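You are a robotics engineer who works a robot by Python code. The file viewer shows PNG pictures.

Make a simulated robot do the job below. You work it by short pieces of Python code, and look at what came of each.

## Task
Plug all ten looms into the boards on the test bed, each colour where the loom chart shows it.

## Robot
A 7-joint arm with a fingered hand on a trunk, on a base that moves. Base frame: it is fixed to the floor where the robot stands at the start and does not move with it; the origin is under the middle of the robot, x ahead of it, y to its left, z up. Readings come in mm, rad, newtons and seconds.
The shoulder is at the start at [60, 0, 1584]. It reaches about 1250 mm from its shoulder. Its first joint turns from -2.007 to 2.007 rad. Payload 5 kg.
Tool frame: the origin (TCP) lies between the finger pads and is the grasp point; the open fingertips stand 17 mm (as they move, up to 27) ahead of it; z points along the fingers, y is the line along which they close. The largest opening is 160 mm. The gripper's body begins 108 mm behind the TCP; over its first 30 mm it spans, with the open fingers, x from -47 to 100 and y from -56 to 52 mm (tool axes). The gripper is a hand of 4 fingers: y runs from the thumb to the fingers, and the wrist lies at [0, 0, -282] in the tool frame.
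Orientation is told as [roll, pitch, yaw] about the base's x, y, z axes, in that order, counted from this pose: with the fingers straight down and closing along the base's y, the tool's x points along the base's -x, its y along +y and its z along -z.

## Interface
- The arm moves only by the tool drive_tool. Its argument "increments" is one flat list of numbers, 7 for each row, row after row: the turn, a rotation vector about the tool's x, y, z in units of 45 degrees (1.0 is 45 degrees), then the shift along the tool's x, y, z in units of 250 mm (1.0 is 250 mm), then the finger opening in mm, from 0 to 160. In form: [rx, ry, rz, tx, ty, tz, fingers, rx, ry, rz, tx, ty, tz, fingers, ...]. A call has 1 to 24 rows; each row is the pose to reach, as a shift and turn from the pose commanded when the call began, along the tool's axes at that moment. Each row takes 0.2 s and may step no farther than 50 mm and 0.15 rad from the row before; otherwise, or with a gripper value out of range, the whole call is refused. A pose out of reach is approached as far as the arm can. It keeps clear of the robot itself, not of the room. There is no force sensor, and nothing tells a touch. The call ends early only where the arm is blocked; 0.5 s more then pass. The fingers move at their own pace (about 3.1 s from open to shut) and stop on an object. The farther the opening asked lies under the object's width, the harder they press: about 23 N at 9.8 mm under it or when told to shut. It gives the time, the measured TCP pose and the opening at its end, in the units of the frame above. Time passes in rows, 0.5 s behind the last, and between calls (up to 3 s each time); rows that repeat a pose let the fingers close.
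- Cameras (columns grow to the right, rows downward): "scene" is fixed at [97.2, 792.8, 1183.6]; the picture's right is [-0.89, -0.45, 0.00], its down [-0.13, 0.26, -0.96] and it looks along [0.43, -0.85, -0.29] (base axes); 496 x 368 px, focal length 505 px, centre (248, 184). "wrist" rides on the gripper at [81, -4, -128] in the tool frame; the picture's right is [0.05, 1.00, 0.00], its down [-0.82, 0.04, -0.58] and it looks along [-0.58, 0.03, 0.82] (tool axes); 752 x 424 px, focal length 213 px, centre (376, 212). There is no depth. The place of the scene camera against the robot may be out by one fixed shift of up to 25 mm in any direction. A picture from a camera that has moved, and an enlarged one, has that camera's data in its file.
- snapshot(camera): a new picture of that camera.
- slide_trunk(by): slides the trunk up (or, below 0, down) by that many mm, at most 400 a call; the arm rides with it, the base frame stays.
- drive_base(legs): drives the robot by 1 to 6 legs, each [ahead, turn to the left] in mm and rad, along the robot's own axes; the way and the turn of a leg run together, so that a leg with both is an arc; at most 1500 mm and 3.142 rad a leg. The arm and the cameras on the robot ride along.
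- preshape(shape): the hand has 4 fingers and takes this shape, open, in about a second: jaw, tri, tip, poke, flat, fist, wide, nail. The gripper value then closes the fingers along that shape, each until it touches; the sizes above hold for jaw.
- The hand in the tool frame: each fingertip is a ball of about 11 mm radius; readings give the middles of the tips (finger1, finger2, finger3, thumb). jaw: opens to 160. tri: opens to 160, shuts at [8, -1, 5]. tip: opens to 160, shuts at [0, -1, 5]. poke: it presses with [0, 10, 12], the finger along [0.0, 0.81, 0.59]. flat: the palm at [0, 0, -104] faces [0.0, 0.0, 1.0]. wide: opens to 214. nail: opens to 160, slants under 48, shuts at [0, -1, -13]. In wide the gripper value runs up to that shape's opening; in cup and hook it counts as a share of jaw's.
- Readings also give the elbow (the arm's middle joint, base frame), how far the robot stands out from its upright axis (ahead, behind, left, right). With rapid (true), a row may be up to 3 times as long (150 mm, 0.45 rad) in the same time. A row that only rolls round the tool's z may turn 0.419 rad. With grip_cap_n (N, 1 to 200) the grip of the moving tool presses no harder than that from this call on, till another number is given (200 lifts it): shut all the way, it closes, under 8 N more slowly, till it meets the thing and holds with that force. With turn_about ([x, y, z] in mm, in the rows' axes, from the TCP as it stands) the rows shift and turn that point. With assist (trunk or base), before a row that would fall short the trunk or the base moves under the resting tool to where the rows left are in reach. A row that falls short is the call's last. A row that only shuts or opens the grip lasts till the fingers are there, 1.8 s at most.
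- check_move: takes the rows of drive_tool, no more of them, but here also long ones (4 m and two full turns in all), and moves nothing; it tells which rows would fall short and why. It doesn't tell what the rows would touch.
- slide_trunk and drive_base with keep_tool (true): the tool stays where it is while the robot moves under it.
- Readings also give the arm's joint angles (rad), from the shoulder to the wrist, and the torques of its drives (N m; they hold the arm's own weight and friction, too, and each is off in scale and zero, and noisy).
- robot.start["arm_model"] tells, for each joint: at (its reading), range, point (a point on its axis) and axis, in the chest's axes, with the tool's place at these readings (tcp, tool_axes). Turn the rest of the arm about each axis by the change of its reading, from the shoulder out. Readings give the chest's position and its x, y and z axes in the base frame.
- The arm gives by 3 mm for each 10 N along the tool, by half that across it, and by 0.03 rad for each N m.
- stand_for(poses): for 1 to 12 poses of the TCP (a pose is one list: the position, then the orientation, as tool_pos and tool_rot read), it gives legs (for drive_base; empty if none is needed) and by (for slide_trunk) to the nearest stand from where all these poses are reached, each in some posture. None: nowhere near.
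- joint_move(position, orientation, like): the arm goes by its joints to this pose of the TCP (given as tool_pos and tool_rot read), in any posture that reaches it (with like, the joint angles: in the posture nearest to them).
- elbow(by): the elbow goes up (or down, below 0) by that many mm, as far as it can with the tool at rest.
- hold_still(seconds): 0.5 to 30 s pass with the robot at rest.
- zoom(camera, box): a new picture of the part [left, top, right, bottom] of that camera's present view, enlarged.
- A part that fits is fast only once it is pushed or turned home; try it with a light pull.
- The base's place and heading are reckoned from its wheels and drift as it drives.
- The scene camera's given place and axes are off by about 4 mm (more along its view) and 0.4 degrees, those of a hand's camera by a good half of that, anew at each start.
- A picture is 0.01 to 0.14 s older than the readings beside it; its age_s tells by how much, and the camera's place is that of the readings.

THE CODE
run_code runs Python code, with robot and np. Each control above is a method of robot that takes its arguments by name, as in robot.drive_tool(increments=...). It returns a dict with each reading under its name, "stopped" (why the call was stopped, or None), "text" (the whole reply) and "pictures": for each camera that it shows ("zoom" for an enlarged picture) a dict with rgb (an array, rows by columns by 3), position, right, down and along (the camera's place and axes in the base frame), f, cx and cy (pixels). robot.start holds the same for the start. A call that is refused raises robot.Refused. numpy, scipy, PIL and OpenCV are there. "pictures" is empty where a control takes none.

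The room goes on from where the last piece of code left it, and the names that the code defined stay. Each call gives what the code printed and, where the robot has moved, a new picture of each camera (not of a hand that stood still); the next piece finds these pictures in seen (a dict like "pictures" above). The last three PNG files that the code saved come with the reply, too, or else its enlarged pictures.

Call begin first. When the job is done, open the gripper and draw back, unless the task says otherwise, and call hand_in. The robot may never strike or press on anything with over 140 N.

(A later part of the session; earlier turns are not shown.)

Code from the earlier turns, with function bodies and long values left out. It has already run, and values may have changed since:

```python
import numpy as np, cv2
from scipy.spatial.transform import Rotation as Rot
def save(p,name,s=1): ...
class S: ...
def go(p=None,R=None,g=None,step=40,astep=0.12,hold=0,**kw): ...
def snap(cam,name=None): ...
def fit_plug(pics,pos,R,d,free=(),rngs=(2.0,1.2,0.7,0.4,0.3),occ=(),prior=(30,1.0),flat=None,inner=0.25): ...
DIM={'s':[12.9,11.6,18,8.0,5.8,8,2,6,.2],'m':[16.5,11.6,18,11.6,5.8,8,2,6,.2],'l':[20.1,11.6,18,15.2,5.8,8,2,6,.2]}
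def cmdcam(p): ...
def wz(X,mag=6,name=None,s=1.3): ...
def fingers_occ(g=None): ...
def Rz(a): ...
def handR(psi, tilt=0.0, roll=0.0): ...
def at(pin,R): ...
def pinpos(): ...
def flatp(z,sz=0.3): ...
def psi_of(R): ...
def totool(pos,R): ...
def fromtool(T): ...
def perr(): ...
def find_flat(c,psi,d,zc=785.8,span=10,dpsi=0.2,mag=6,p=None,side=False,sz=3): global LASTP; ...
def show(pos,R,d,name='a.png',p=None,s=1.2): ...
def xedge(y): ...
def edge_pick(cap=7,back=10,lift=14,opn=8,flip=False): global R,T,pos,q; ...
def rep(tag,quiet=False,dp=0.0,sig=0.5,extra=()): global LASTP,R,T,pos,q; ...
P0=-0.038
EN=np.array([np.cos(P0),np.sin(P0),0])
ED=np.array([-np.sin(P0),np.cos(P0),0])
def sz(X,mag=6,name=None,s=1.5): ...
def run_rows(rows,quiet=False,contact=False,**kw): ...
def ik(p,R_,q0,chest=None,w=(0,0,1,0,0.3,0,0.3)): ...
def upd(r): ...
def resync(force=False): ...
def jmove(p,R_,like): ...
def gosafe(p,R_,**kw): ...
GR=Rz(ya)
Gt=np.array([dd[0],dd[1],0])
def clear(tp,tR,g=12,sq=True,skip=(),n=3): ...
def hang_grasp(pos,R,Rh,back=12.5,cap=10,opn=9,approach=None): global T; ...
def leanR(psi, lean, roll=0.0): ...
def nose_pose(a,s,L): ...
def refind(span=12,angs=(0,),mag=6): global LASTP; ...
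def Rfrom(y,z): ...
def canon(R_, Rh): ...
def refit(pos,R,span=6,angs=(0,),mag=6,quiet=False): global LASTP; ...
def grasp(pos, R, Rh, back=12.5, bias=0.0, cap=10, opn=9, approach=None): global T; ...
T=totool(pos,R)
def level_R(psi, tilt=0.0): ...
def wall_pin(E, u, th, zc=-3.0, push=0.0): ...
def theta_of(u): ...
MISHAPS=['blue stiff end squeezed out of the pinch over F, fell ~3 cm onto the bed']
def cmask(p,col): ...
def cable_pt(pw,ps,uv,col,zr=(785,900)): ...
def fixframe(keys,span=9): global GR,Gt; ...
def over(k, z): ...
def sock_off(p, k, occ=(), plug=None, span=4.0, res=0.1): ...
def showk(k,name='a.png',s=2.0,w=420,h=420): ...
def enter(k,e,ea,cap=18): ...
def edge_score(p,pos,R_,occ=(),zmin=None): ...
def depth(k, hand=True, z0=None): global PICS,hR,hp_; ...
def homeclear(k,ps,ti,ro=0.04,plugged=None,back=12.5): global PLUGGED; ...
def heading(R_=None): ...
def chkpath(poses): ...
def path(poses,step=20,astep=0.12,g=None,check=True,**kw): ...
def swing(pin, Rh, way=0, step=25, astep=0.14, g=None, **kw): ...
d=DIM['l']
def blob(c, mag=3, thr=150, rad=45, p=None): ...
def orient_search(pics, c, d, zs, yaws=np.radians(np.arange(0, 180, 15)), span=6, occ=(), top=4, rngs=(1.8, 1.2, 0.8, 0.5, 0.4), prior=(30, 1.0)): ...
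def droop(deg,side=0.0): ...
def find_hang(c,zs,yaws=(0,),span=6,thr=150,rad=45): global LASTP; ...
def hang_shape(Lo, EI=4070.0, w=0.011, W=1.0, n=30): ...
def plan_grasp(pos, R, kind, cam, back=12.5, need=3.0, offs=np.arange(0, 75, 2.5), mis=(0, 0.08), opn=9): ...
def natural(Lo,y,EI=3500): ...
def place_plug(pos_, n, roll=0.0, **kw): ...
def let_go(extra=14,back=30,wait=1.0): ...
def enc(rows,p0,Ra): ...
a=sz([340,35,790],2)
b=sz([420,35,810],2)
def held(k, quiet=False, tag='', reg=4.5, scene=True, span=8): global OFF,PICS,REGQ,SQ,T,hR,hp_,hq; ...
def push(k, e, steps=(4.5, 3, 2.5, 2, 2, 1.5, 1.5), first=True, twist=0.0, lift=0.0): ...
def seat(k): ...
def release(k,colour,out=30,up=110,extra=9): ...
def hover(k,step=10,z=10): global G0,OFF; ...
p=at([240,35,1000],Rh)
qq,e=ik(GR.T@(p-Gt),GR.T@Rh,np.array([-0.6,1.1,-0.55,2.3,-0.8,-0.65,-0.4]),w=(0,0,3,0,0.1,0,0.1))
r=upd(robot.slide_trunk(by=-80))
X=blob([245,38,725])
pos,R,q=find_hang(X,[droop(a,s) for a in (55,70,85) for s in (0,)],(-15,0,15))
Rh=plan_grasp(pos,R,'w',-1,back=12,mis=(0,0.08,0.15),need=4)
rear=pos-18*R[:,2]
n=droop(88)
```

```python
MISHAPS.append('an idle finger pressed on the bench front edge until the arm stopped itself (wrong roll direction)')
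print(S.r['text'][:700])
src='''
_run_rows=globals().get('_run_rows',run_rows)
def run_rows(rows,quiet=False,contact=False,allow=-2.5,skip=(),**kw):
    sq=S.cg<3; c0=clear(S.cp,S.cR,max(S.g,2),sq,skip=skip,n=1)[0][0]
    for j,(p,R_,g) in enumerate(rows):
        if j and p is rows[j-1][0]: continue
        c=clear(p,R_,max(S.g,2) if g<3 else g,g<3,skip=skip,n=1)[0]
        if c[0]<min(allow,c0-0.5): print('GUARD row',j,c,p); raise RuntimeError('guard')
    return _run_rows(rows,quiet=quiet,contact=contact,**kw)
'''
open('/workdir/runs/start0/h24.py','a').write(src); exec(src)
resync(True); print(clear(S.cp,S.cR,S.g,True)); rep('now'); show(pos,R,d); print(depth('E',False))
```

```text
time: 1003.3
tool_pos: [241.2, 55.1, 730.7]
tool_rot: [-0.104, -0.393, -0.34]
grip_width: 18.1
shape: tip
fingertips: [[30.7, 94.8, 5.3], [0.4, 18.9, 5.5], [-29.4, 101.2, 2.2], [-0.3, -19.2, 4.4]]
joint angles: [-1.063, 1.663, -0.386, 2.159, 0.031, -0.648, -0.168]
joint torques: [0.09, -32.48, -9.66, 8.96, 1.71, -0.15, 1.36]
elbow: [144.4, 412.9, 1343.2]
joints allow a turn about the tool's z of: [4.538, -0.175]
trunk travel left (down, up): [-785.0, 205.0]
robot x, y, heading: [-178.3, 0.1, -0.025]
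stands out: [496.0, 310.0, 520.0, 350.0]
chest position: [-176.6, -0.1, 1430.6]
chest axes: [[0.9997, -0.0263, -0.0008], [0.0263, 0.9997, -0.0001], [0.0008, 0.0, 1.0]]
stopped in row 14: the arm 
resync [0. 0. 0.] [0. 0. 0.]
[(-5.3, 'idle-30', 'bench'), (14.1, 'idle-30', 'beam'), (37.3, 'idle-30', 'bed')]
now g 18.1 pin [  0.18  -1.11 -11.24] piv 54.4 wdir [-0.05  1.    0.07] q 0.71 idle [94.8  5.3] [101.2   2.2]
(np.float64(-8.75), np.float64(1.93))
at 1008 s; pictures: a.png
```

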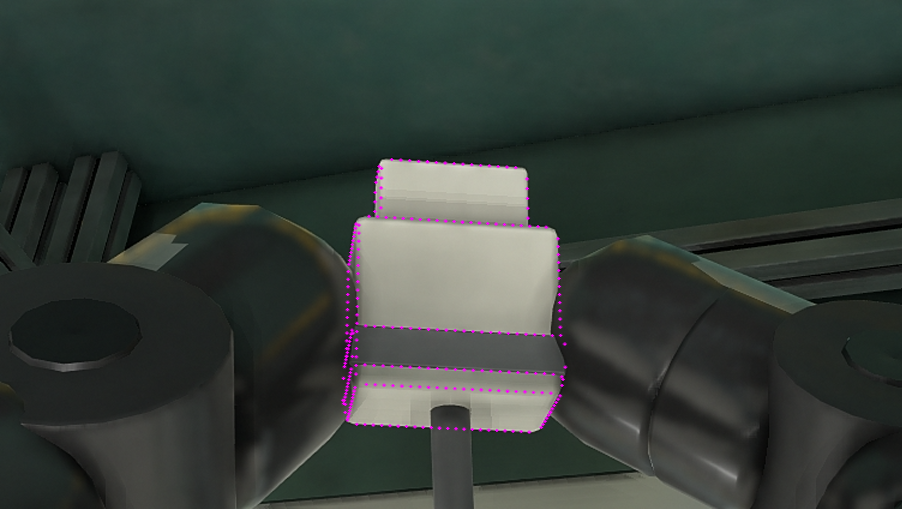

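```python
Q=Rz(0.35); pp=pinpos(); go(pp+Q@(S.cp-pp),Q@S.cR,step=5,astep=0.05,quiet=True,contact=True); print(perr()); resync(True)
n=droop(88); place_plug(rear+18*n+[-2,0,0],n,-0.7,step=5,astep=0.07); rep('placed'); a=sz([270,45,750],4); print(S.r['joint angles'])
let_go(extra=16,back=25,wait=2.0)
pos,R,q=find_hang(pos-5*R[:,2],[droop(a,s) for a in (55,70,88) for s in (0,)],np.arange(-60,61,15)); show(pos,R,d); b=sz([270,45,750],4); save(np.hstack([a['rgb'],b['rgb']]),'b.png')
```

```text
(array([-0.96, -0.9 , -1.67]), array([ 0.01, -0.01, -0.02]))
resync [-0.96 -0.9  -1.67] [  7.18  -5.14 -25.  ]
place [(-2.0, 'th', 'bench'), (25.5, 'th', 'bed')] hand z [ 0.38  0.41 -0.83]
placed g 17.9 pin [  0.26  -1.02 -11.27] piv 49.8 wdir [-0.04  1.    0.06] q 0.70 idle [94.8  5.3] [95.4  4.3]
[-0.66, 1.829, -0.508, 2.133, -0.436, -1.529, -1.203]
GUARD row 0 (-3.4, 'th', 'bench') [265.45  42.28 734.25]
Traceback (most recent call last):
  File "code186", line 3, in <module>
    let_go(extra=16,back=25,wait=2.0)
    ~~~~~~^^^^^^^^^^^^^^^^^^^^^^^^^^^
RuntimeError: guard
at 1016 s; pictures: scene, wrist, 1388_zoom.png, 1389_zoom.png
```

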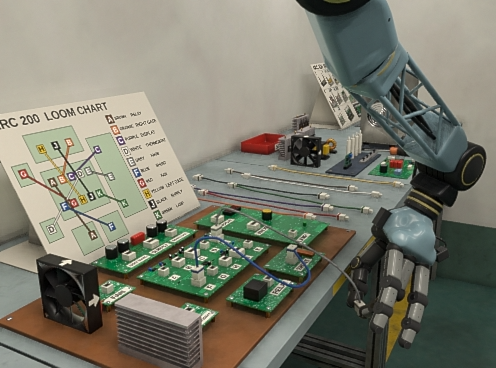

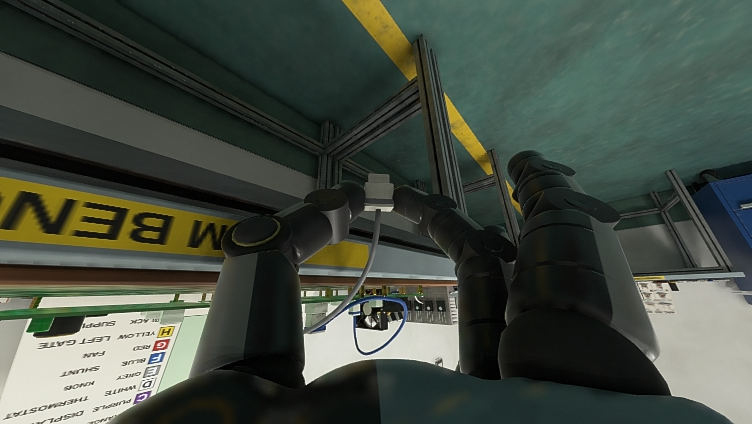

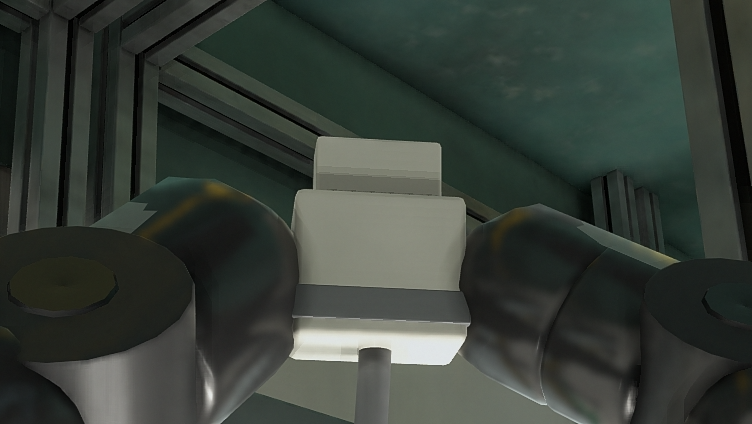

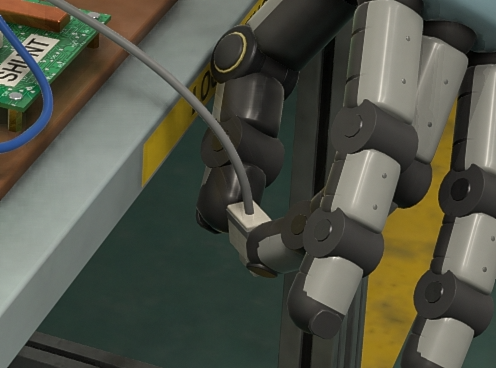

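```python
go(S.cp-EN*4,step=4,quiet=True); P1=fromtool(T)
let_go(extra=12,back=25,wait=2.0)
pos,R,q=find_hang(P1[0]-5*P1[1][:,2],[droop(a,s) for a in (55,70,88) for s in (0,)],np.arange(-60,61,15)); show(pos,R,d); b=sz([270,45,750],4,'b.png')
```

```text
hang [259.76  65.01 712.47] nose [-0.48  0.04 -0.88] droop 61 width [0.01 1.   0.04] q 0.98 from edge 47
at 1022 s; pictures: scene, wrist, a.png, b.png
```

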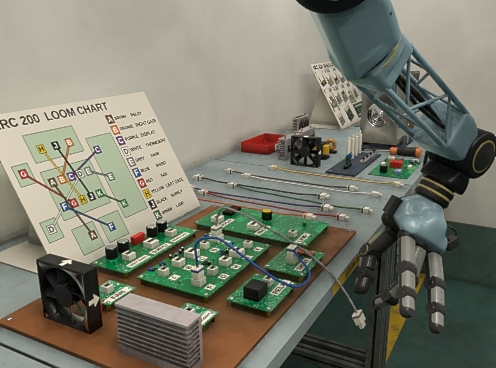

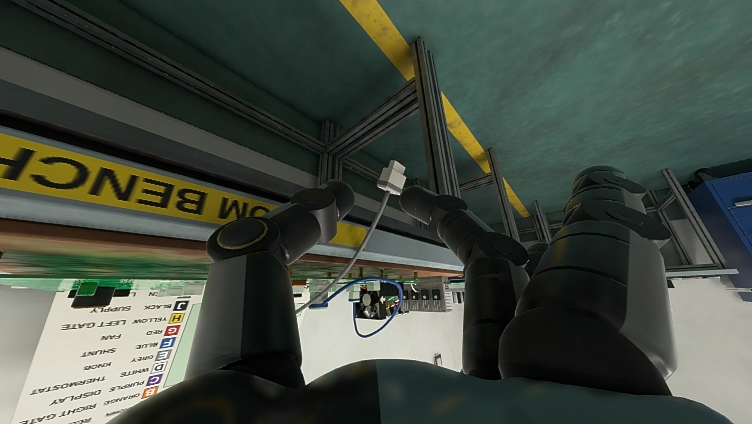

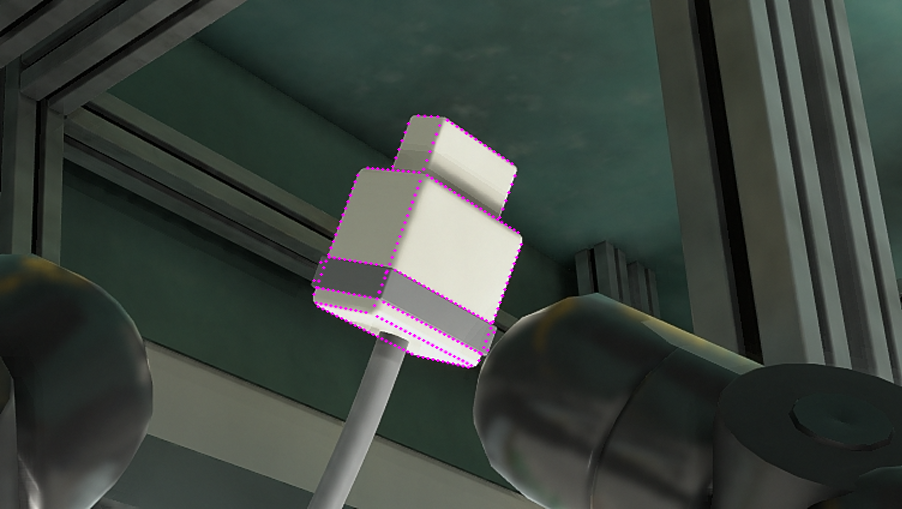

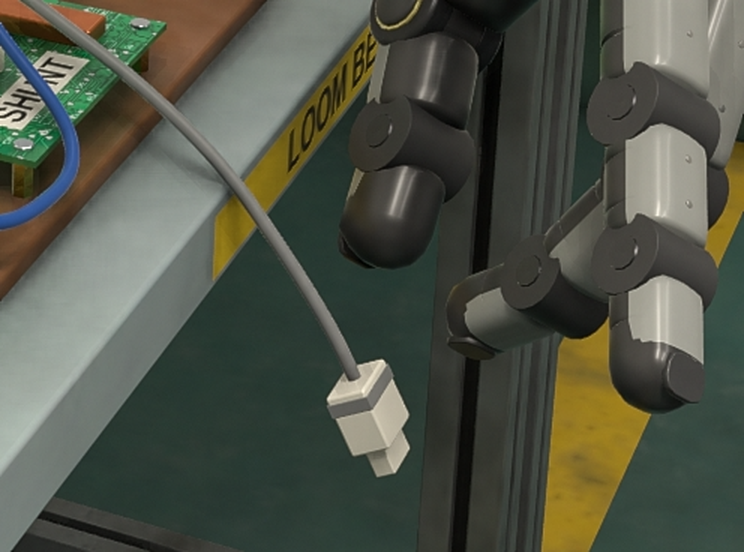

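```python
Rh=plan_grasp(pos,R,'w',-1,back=13,mis=(0,0.08,0.14),need=2.5)
pin=pos-13*R[:,2]; go(S.cp+S.cR[:,0]*15-EN*10,step=8,quiet=True)
gosafe(at(pin+Rh[:,0]*35-Rh[:,2]*10,Rh),Rh,g=d[0]+10,step=8,astep=0.08,quiet=True); print(S.r['joint angles'])
pos,R,q=refit(pos,R,10)
grasp(pos,R,Rh,back=13,cap=12); show(pos,R,d)
```

```text
plan: off 22.5 mis -0.14 (3.8, 'idle-30', 'bench') heading 187 z [-0.11  0.09 -0.99]
[-0.513, 1.464, -0.325, 2.093, -0.97, -0.565, -0.384]
plug [259.19  66.14 712.05] nose [-0.48  0.04 -0.88] width [0.04 1.   0.02] q 0.87
clear [(7.9, 'idle-30', 'bench'), (30.0, 'idle-30', 'bed')] [(4.0, 'idle-30', 'bench'), (27.5, 'idle-30', 'bed')]
plug [259.14  65.2  712.73] nose [-0.48  0.04 -0.88] width [0.04 1.   0.02] q 0.78
around [  0.59  -0.7  -12.94] 0.78
closed g 18.5 pin [ -0.8   -0.5  -12.53] piv 67.5 wdir [-0.11  0.99  0.06] q 0.75 idle [103.9   0.7] [95.7  4.9]
at 1031 s; pictures: scene, wrist, a.png
```

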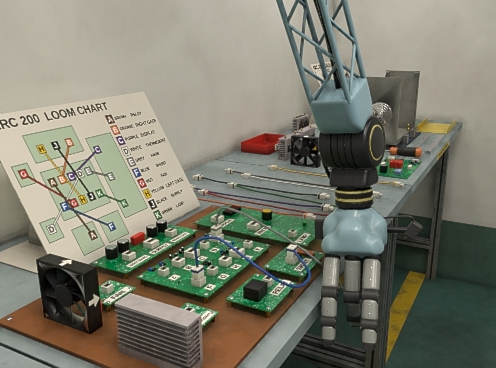

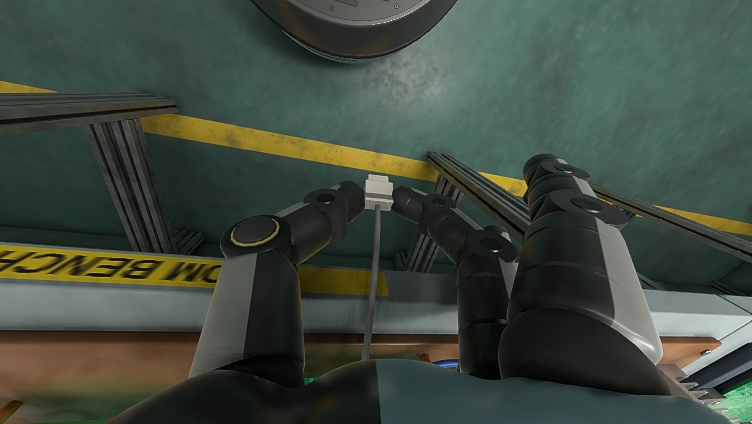

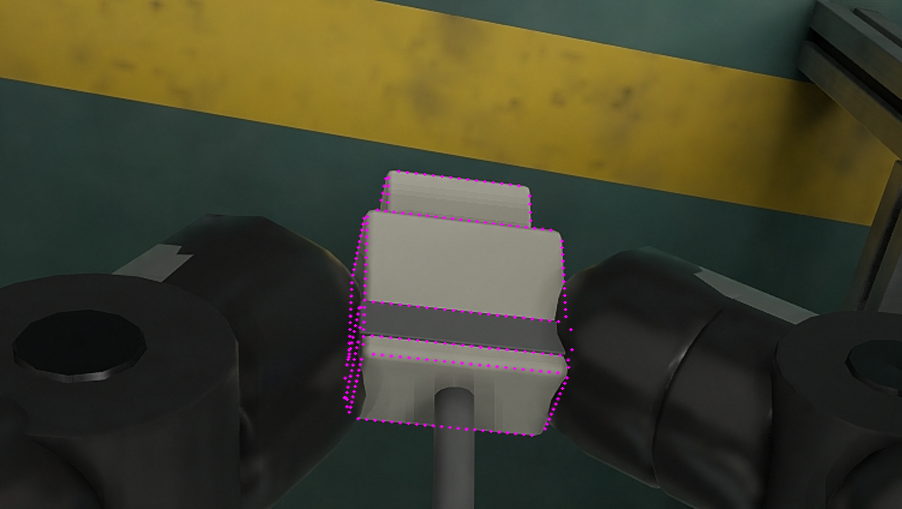

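```python
k='KNOB'; tl=-0.35
def hp_pose(pin,ps,tl=0.0,ro=0.0): Rh=handR(np.radians(ps),tl,ro); return at(pin,Rh),Rh
path([hp_pose([258,60,770],187,0),hp_pose([268,50,850],187,-0.1),hp_pose([340,10,900],195,-0.2),hp_pose([410,-90,910],230,tl),hp_pose([490,-110,910],280,tl)],step=15,astep=0.1)
a=sz([480,0,880],2.2)
path([hp_pose([508,-60,900],325,tl),hp_pose([508,-39,880],358,tl)],step=15,astep=0.1); rep('over'); print(S.r['joint angles'])
b=sz([480,0,880],2.2); save(np.hstack([a['rgb'],b['rgb']]),'a.png',1.5)
p,Rh=over(k,-8); print(clear(p,Rh,17,True,skip=(k,)),np.degrees(heading(Rh)))
```

```text
over g 18.5 pin [ -0.9   -0.51 -12.47] piv 66.4 wdir [-0.09  0.99  0.07] q 0.88 idle [97.9  4.7] [95.7  4.9]
[-0.564, 1.566, -0.963, 1.438, -1.946, -1.23, -2.288]
[(2.7, 'idle+30', 'lampb'), (12.8, 'f2', 'knob'), (15.2, 'idle+30', 'bed')] 3.8985377270174006
at 1043 s; pictures: scene, wrist, a.png
```

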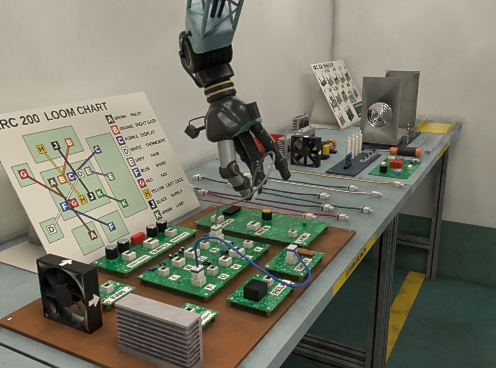

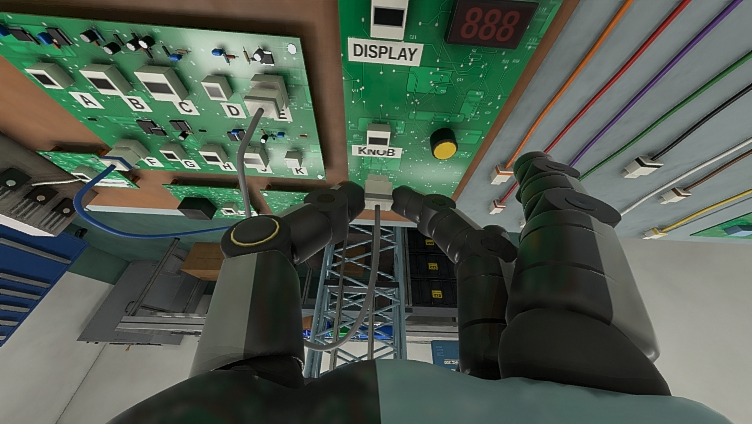

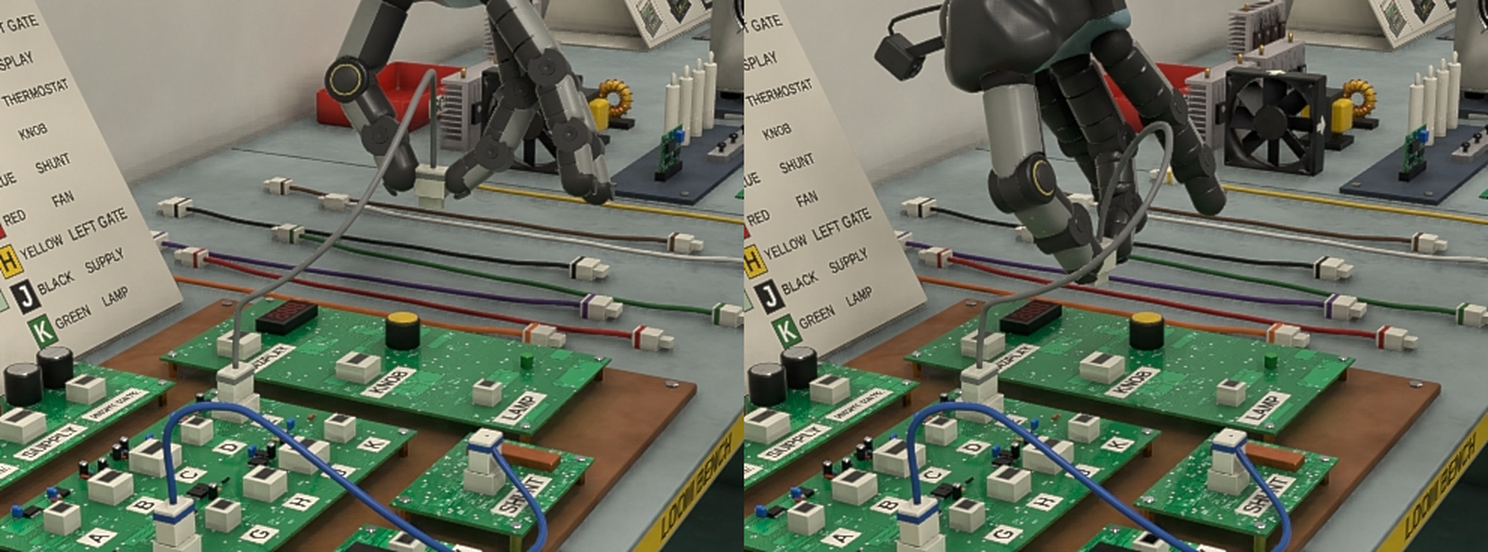

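```python
e,ea=hover(k); e,ea=enter(k,e,ea); showk(k)
```

```text
clear when home [(2.7, 'idle+30', 'lampb'), (12.8, 'f2', 'knob'), (15.2, 'idle+30', 'bed')]
 tip [0.21 1.64 9.52] ang [0.1 0.  0. ] q 0.80 reg 23 16 dq 1.97 pin [ -0.88  -0.54 -12.49] piv 66 OFF [-0.3  -1.63  0.46] g 18.5
 tip [ 0.67 -0.05  4.63] ang [ 0.1 -0.  -0.1] q 0.81 reg 23 14 dq 1.42 pin [ -0.93  -0.54 -12.45] piv 66 OFF [-0.9  -1.53  0.37] g 18.5
 tip [-0.37 -0.14  1.1 ] ang [0.1 0.  0.5] q 0.81 reg 25 13 dq 1.53 pin [ -1.03  -0.77 -12.35] piv 66 OFF [-0.43 -1.58  0.87] g 17.6
at 1046 s; pictures: scene, wrist, a.png
```

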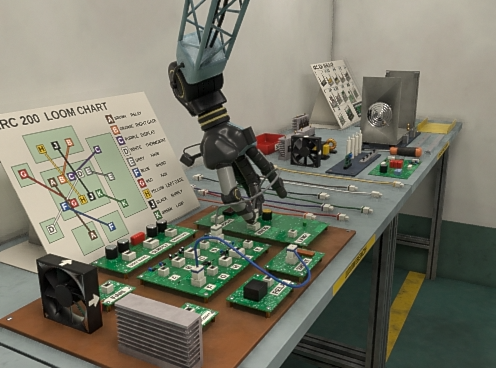

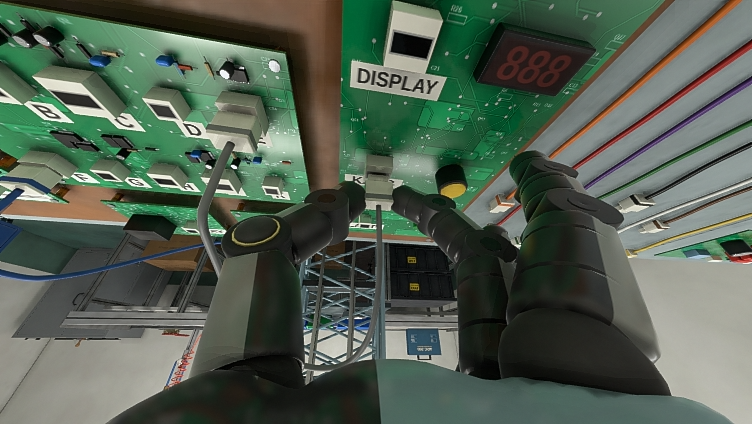

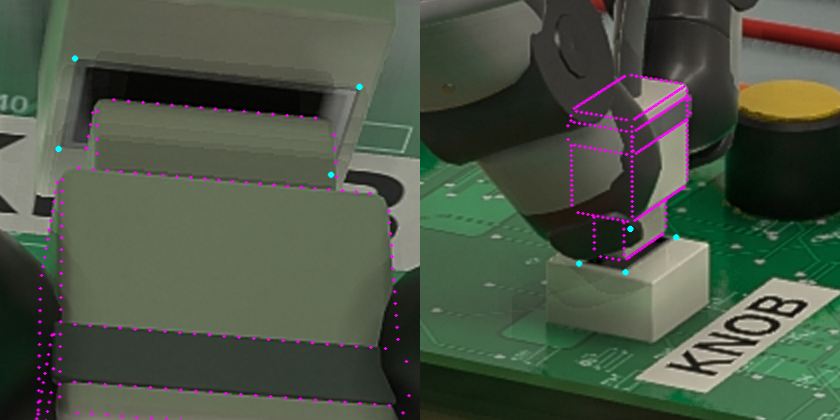

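```python
z=push(k,e); assert z<-7
z=seat(k); assert z<-7.3
release(k,'grey',out=40); print(depth('E',False)); sz([480,0,870],2.2,'a.png',2)
```

```text
push 4.5 tip -1.5 c 1.47 give [0.82 0.88 1.11] g 17.6
push 7.5 tip -3.0 c 1.7 give [-0.06  2.29  1.9 ] g 17.6
push 10.0 tip -4.0 c 1.75 give [-0.77  0.59  2.9 ] g 17.6
push 12.0 tip -6.5 c 1.92 give [1.75 1.66 2.31] g 17.6
push 14.0 tip -8.0 c 1.93 give [1.85 1.46 3.21] g 17.6
GUARD row 0 (-2.6, 'idle+30', 'lampb') [508.85 -39.88 822.94]
Traceback (most recent call last):
  File "code191", line 2, in <module>
    z=seat(k); assert z<-7.3
RuntimeError: guard
at 1050 s; pictures: scene, wrist, 1436_zoom.png, 1438_zoom.png, 1440_zoom.png
```

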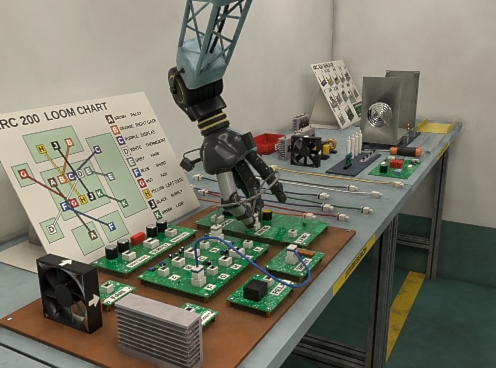

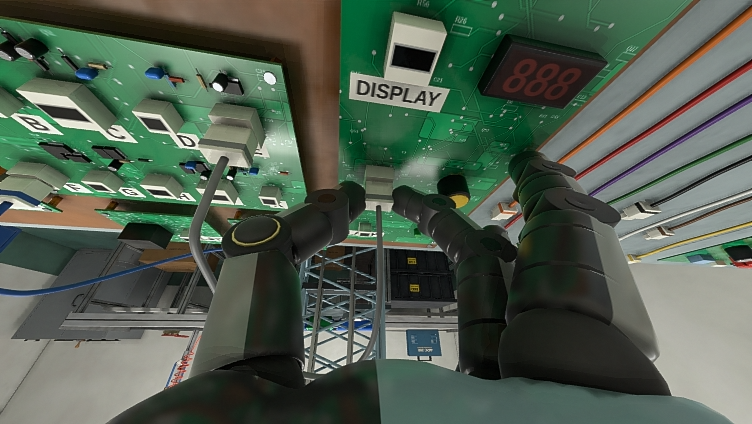

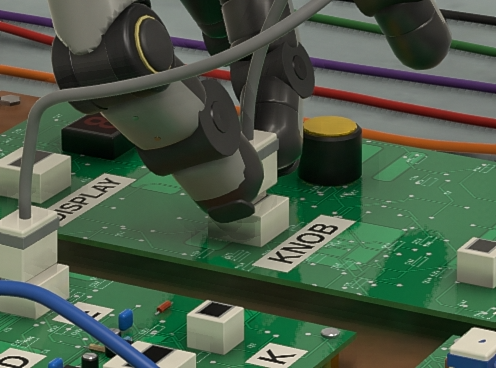

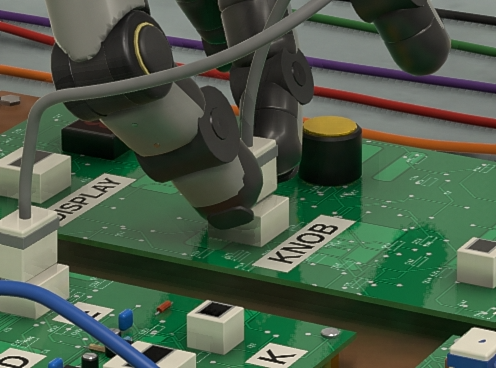

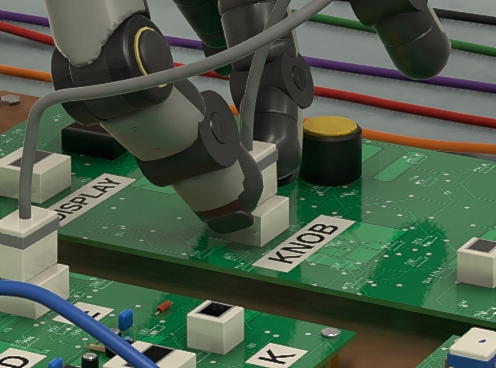

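```python
src='''
def run_rows(rows,quiet=False,contact=False,allow=-2.5,skip=(),**kw):
    sq=S.cg<3; gv=np.clip(perr()[0],-6,6)*(1 if contact else 0); c0=clear(S.cp+gv,S.cR,max(S.g,2),sq,skip=skip,n=1)[0][0]
    for j,(p,R_,g) in enumerate(rows):
        if j and p is rows[j-1][0]: continue
        c=clear(p+gv,R_,max(S.g,2) if g<3 else g,g<3,skip=skip,n=1)[0]
        if c[0]<min(allow-(1.5 if contact else 0),c0-0.5): print('GUARD row',j,c,p); raise RuntimeError('guard')
    return _run_rows(rows,quiet=quiet,contact=contact,**kw)
'''
open('/workdir/runs/start0/h24.py','a').write(src); exec(src)
z=seat(k); assert z<-7.3
release(k,'grey',out=40); print(depth('E',False)); sz([480,0,870],2.2,'a.png',2)
```

```text
seated -8.25 2.04 give 3.7
pull -8.75 2.22 give [-0.36  1.03 -1.31] g 17.2
home? KNOB (np.float64(-8.5), np.float64(2.34))
(np.float64(-8.5), np.float64(2.21))
at 1059 s; pictures: scene, wrist, a.png
```

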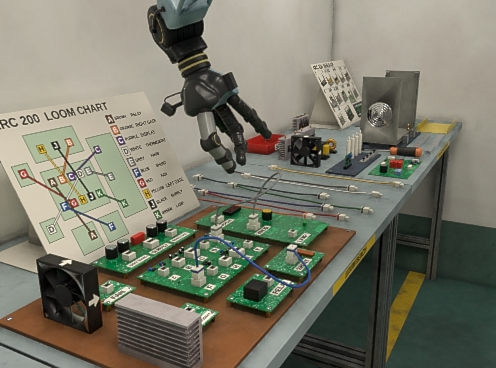

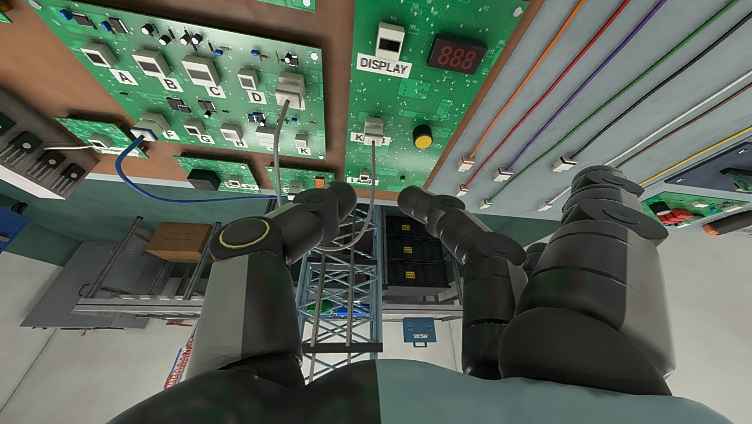

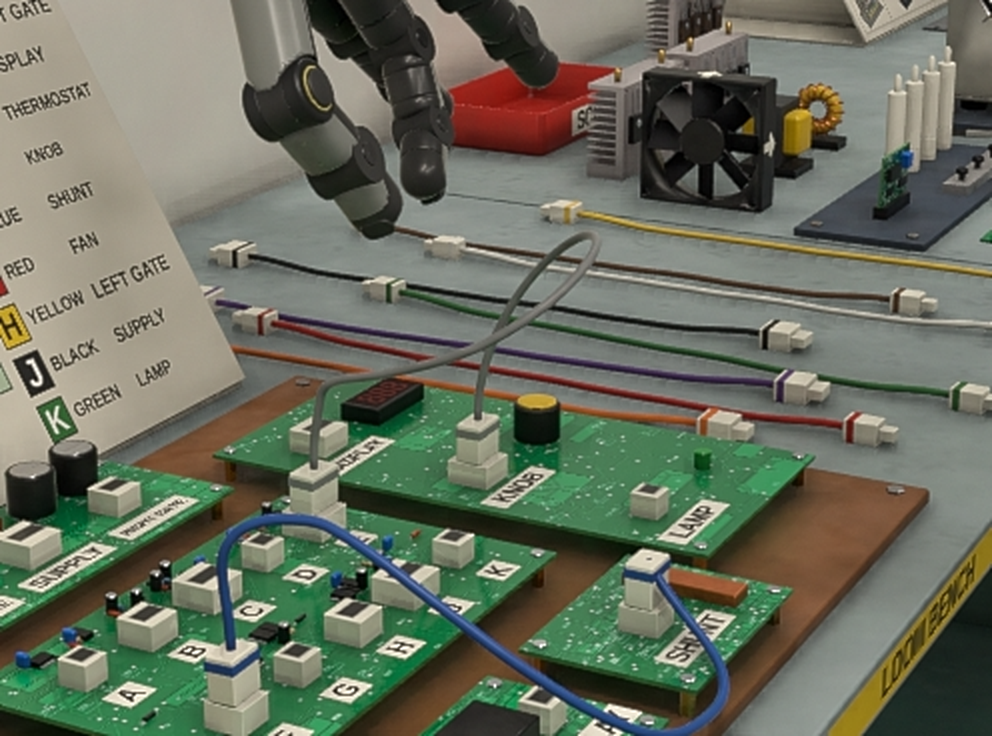

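```python
d=DIM['s']; Rh=handR(P0); gosafe(at([540,-80,1010],Rh),Rh,g=24,quiet=True)
swing([400,-260,1000],handR(np.pi+P0)); gosafe(at([330,-286,880],S.cR),S.cR,quiet=True); print(S.r['joint angles'])
X=blob([345,-286,786],3,rad=25); print(X)
pos,R,d_,q=find_flat([338,-286],np.pi,d,span=12); print(pos,np.degrees(psi_of(R)),q); show(pos,R,d,'b.png')
```

```text
[-0.3, 1.52, -0.976, 2.005, -1.351, -1.019, -0.176]
None
[ 332.87 -286.75  785.05] 173.29061120844798 0.8833464749800445
at 1068 s; pictures: scene, wrist, b.png
```

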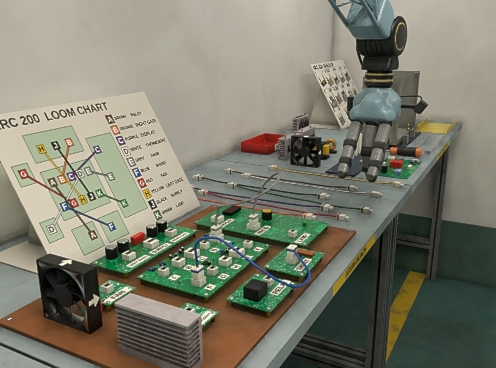

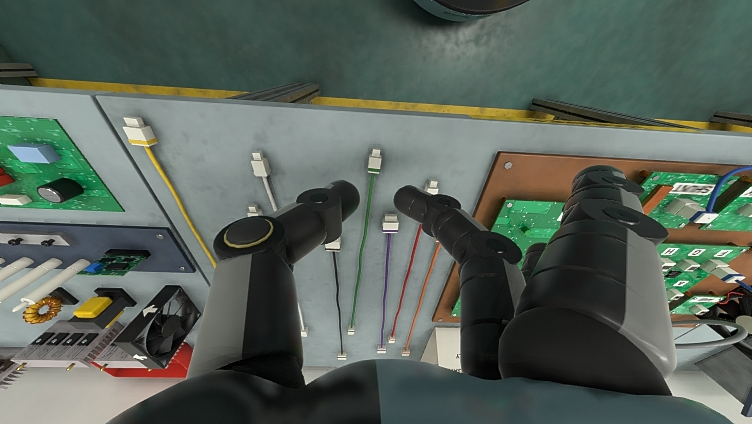

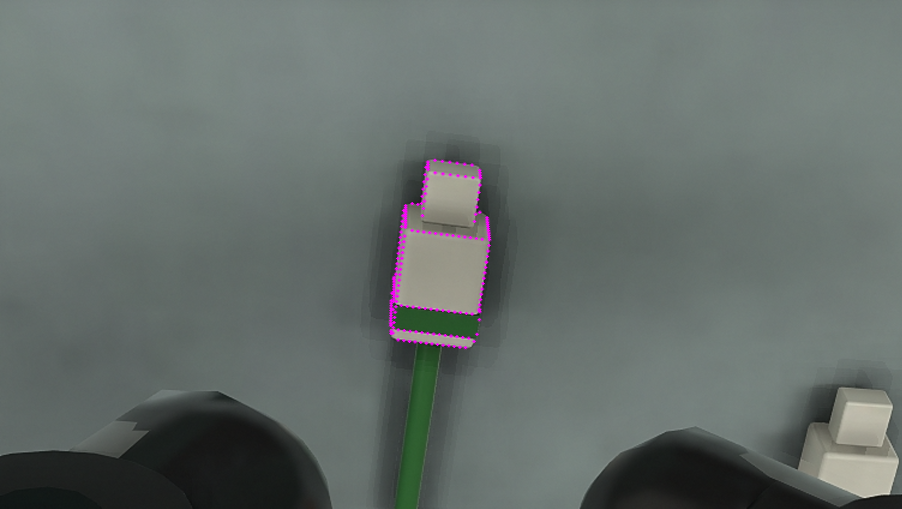

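```python
src='''
def RA(ax,deg): return Rot.from_rotvec(np.array(ax)*np.radians(deg)).as_matrix()
def out_poses(y,roll=0,Lo=100,over_=100,rel=75,dr=58,flip=False):
    # poses that draw an edge-gripped plug over the bench front; with roll the loom is turned on its side
    Ra=handR(P0+(0 if flip else np.pi)); p_,n,dd=natural(Lo,y,EI=4500); rear=p_-18*n; out=[]
    out.append((at([xedge(y)-72,y,822],Ra),Ra))
    if roll:
        for a in (over_/2,over_): Rb=RA(EN,-a*roll)@Ra; out.append((at([xedge(y)-72,y+7*roll,822],Rb),Rb))
        Rb=RA(ED,-25)@RA(EN,-(over_-10)*roll)@Ra; out.append((at([xedge(y)-76,y+7*roll,760],Rb),Rb))
    else:
        Rb=RA(ED,-25)@Ra; out.append((at([xedge(y)-76,y,765],Rb),Rb))
    Rc=RA(ED,-dr)@RA(EN,-rel*roll)@Ra; out.append((at(rear+8*droop(dr)-7.5*Rc[:,2],Rc),Rc))
    return out,rear
'''
open('/workdir/runs/start0/h25.py','w').write(src); exec(src)
PO,rear=out_poses(-283,1); print(rear,chkpath(PO)[:400])
for p,R_ in PO: print(p,R_[:,2],clear(p,R_,26,False,n=1),clear(p,R_,10,True,n=1))
```

```text
[ 243.79 -283.    696.88] would fall short: row 5 (row 5: the arm would meet the robot's body; short by 42.0 mm and 0.401 rad; the last pose is in reach with the trunk moved by -50.0 mm; with assist the robot looks for a place from which the rows are in reach)
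fingertips at the last pose, as now bent (base frame): [[321.0, -224.0, 606.0], [257.0, -269.0, 681.0], [353.0, -225.0, 656.0], [218.0, -279.0, 706.0]]
[ 221.93 -283.    827.  ] [ 0.  0. -1.] [(63.1, 'idle-30', 'bench')] [(47.5, 'idle-30', 'bench')]
[ 222.07 -272.17  825.21] [-0.03 -0.77 -0.64] [(30.2, 'idle-30', 'bench')] [(30.2, 'idle-30', 'bench')]
[ 222.12 -271.08  821.13] [-0.04 -0.98  0.17] [(13.7, 'wrist', 'bench')] [(13.7, 'wrist', 'bench')]
[ 218.12 -271.    760.  ] [-0.04 -1.   -0.  ] [(17.2, 'idle-30', 'bench')] [(17.2, 'idle-30', 'bench')]
[ 237.27 -270.67  691.81] [ 0.18 -0.97 -0.14] [(0.5, 'idle-30', 'beam')] [(0.5, 'idle-30', 'beam')]
at 1068 s; pictures: scene, wrist
```

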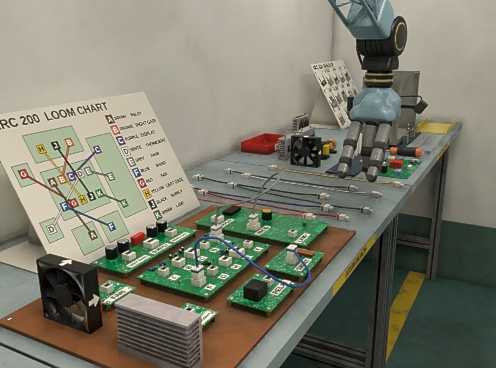

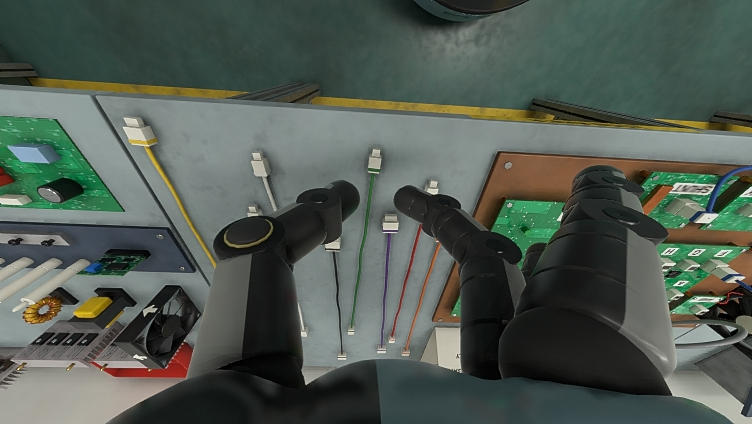

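```python
src='''
def out_poses(y,roll=0,over_=100,rel=75,dr=32,out=94,zr=741,flip=False):
    # poses that draw an edge-gripped plug over the bench front; with roll the loom is turned on its side
    Ra=handR(P0+(0 if flip else np.pi)); o=[]
    o.append((at([xedge(y)-72,y,822],Ra),Ra))
    if roll:
        for a in (over_/2,over_): Rb=RA(EN,-a*roll)@Ra; o.append((at([xedge(y)-74,y+7*roll,822],Rb),Rb))
    Rc=RA(ED,-dr)@RA(EN,-rel*roll)@Ra; c=np.array([xedge(y)-out,y,zr]); o.append((at(c-7.5*Rc[:,2],Rc),Rc))
    return o
def draw_out(y,roll=0,**kw):
    global pos,R,q
    PO=out_poses(y,roll,**kw); path(PO[:1],step=14,check=False); g1=S.g; path(PO[1:],step=12,astep=0.14,check=False); print('g',g1,S.g,S.r['joint angles'])
    go(g=d[0]+20,hold=3,quiet=True); go(S.cp-S.cR[:,2]*45,step=12,quiet=True)
    Rh=handR(np.pi+P0,-0.15); path([(at([xedge(y)-110,y+(25 if roll else 0),750],S.cR),S.cR)] if roll else [(S.cp-EN*10,S.cR)],step=12)
    path([(at([xedge(y)-100,y,735],Rh),Rh)],step=12,astep=0.14); go(hold=4,quiet=True)
    pos,R,q=find_hang([xedge(y)-55,y,688],[droop(a,s) for a in (55,68,80) for s in (-0.12,0,0.12)],np.arange(-90,90,15) if roll else (-15,0,15),rad=60)
'''
open('/workdir/runs/start0/h25.py','a').write(src); exec(src)
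r=upd(robot.slide_trunk(by=-60,keep_tool=True)); resync(True); print(r['chest position'],S.r['joint angles'])
PO=out_poses(-283,1); t=chkpath(PO); print(t[:300]); assert t.startswith('every')
for p,R_ in PO: print(clear(p,R_,33,False,n=1),clear(p,R_,10,True,n=1))
pos,R,d_,q=find_flat(pos,psi_of(R),d,span=6); print(pos,q)
edge_pick(cap=7,back=10,lift=14,opn=7)
draw_out(-283,1); show(pos,R,d); sz([400,-300,760],2.2,'b.png',2)
```

```text
resync [ 1.72 -0.02 -1.66] [ 6.   -0.18 -1.31]
[-180.2, -0.4, 1357.9] [-0.328, 1.436, -1.045, 2.066, -1.44, -1.054, -0.162]
every row is in reach
fingertips at the last pose, as now bent (base frame): [[234.0, -224.0, 631.0], [209.0, -271.0, 727.0], [285.0, -226.0, 663.0], [185.0, -280.0, 766.0]]
[(63.1, 'idle-30', 'bench')] [(47.5, 'idle-30', 'bench')]
[(32.2, 'idle-30', 'bench')] [(32.2, 'idle-30', 'bench')]
[(15.7, 'wrist', 'bench')] [(15.7, 'wrist', 'bench')]
[(32.4, 'idle-30', 'beam')] [(35.4, 'idle-30', 'beam')]
[ 334.14 -286.94  783.6 ] 0.8847811904522362
hover [ 332.94 -286.4   785.27] 173.2015964311796 0.93
GUARD row 3 (-2.7, 'f2nail', 'bench') [ 342.88 -287.51  796.28]
Traceback (most recent call last):
  File "code195", line 23, in <module>
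    edge_pick(cap=7,back=10,lift=14,opn=7)
    ~~~~~~~~~^^^^^^^^^^^^^^^^^^^^^^^^^^^^^
RuntimeError: guard
at 1072 s; pictures: scene, wrist, 1472_zoom.png, 1474_zoom.png
```

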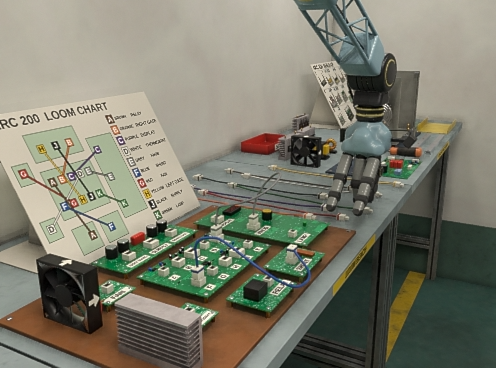

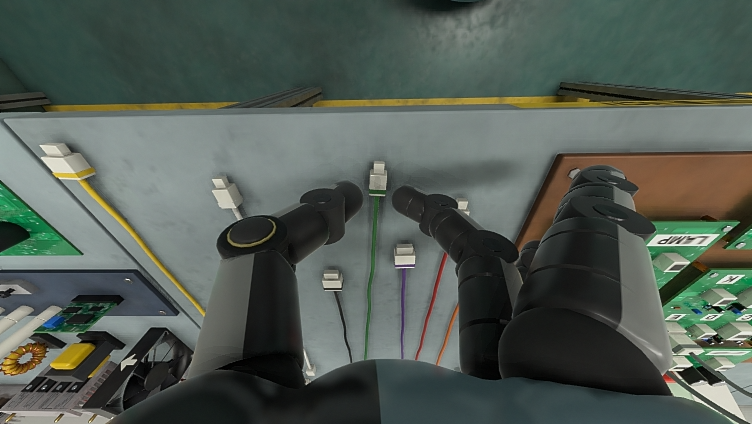

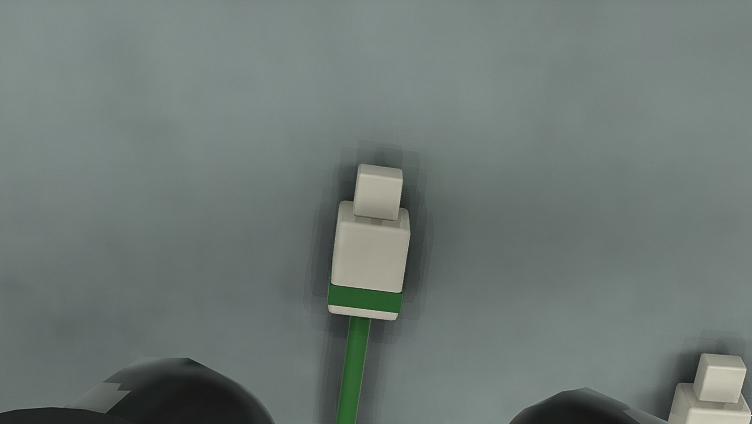

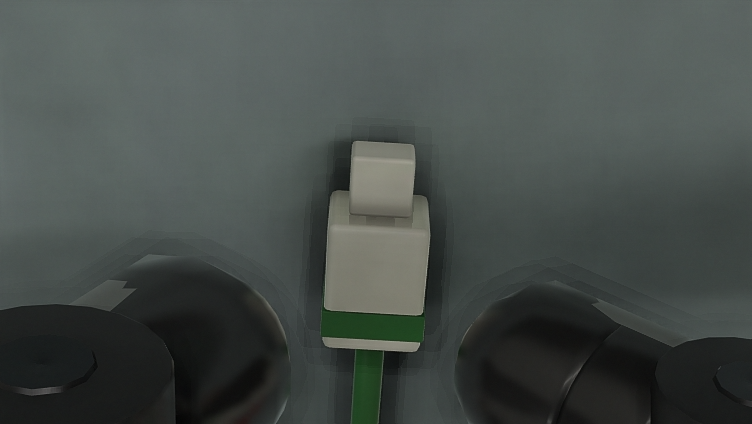

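```python
src='''
def edge_pick(cap=7,back=10,lift=14,opn=7,flip=False,dy=0.0,ro=-0.015):
    global T,pos,R,q
    ps=psi_of(R)+(np.pi if flip else 0); Rh=handR(ps,0,ro); pin=pos-back*R[:,2]
    gosafe(at(pin+[0,0,24],Rh),Rh,g=d[0]+opn,step=12,hold=2,quiet=True)
    pos,R,d_,q=fit_plug([wz(pos,6)],pos,R,d,flat=flatp(pos[2],30),occ=fingers_occ(),rngs=(2.5,1.5,1,0.6,0.4,0.3))
    print('hover',pos,np.degrees(psi_of(R)),round(q,2)); assert q>0.6 and abs(pos[2]-785.8)<3.5
    ps=psi_of(R)+(np.pi if flip else 0); Rh=handR(ps,0,ro); pin=pos-back*R[:,2]+[0,dy,6.0]
    go(at(pin,Rh),Rh,step=5,quiet=True,allow=-6)
    go(g=0,hold=5,grip_cap_n=cap,quiet=True,allow=-6); T=totool(pos-[0,0,1],R)
    go(S.cp+[0,0,lift],step=5,quiet=True,allow=-6); rep('lift'); assert q>0.55 and S.g>d[0]-6.5
'''
open('/workdir/runs/start0/h25.py','a').write(src); exec(src)
edge_pick(cap=7,back=10,lift=14,opn=7)
draw_out(-283,1); show(pos,R,d); sz([400,-300,760],2.2,'b.png',2)
```

```text
hover [ 333.52 -286.48  785.76] 173.06454390454758 0.93
lift g 8.7 pin [ 7.36  0.86 -9.49] piv -1.0 wdir [-0.    0.99 -0.1 ] q 0.92 idle [95.2  3.9] [94.7  4.7]
g 8.8 0.0 [-0.599, 1.843, -0.314, 1.92, 1.759, -0.838, -2.035]
Traceback (most recent call last):
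  File "code196", line 15, in <module>
    draw_out(-283,1); show(pos,R,d); sz([400,-300,760],2.2,'b.png',2)
    ~~~~~~~~^^^^^^^^
AssertionError: no blob
at 1097 s; pictures: scene, wrist, 1478_zoom.png, 1482_zoom.png, 1492_zoom.png
```

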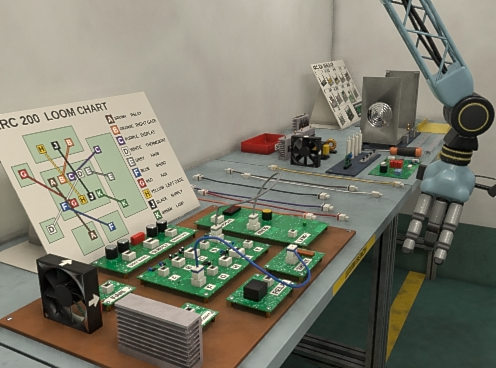

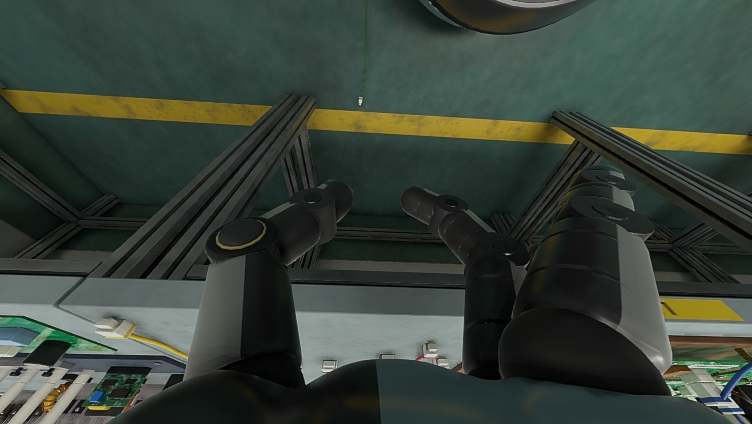

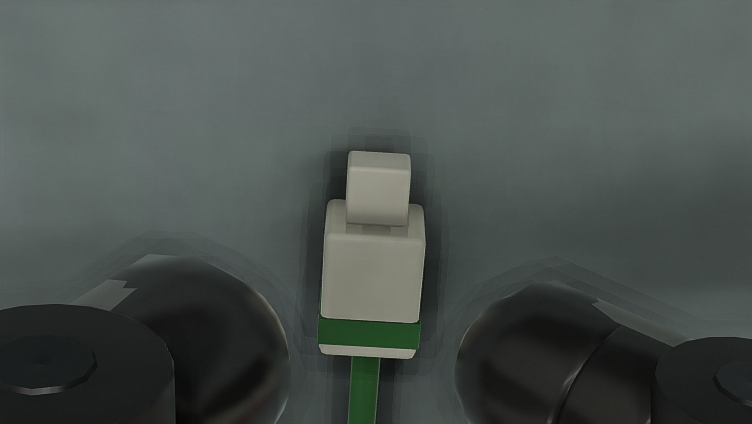

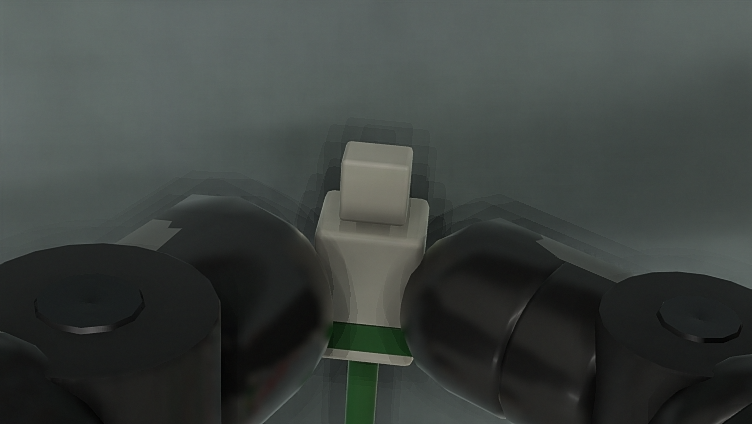

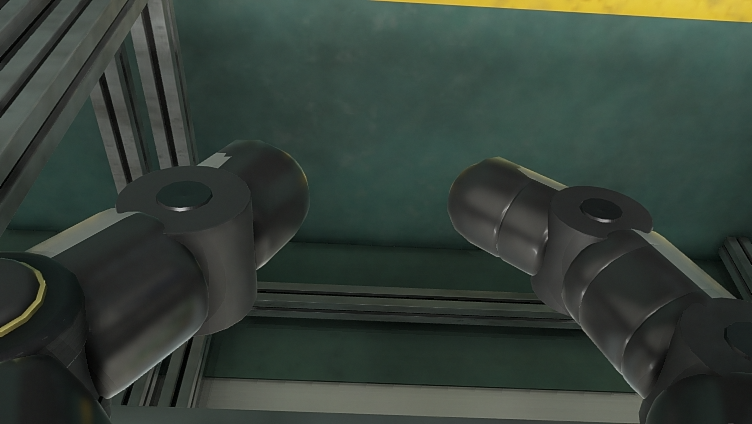

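```python
MISHAPS.append('green loom slipped from the pinch and slid off the bench to the floor')
Rh=handR(np.pi+P0,0.45); gosafe(at([150,-300,800],Rh),Rh,g=24,step=20); print(S.r['joint angles'])
p=cmdcam(snap('wrist')); save(p,'a.png',1.5)
wz([130,-320,0],2.2,'b.png')
```

```text
t 1099.3 pos [ 153.17 -300.87  804.86] err [ 0.99 -0.79  0.36] g 23.2
[0.808, 1.15, 0.188, 2.044, -0.991, 0.557, -1.267]
at 1099 s; pictures: scene, wrist, a.png, b.png
```

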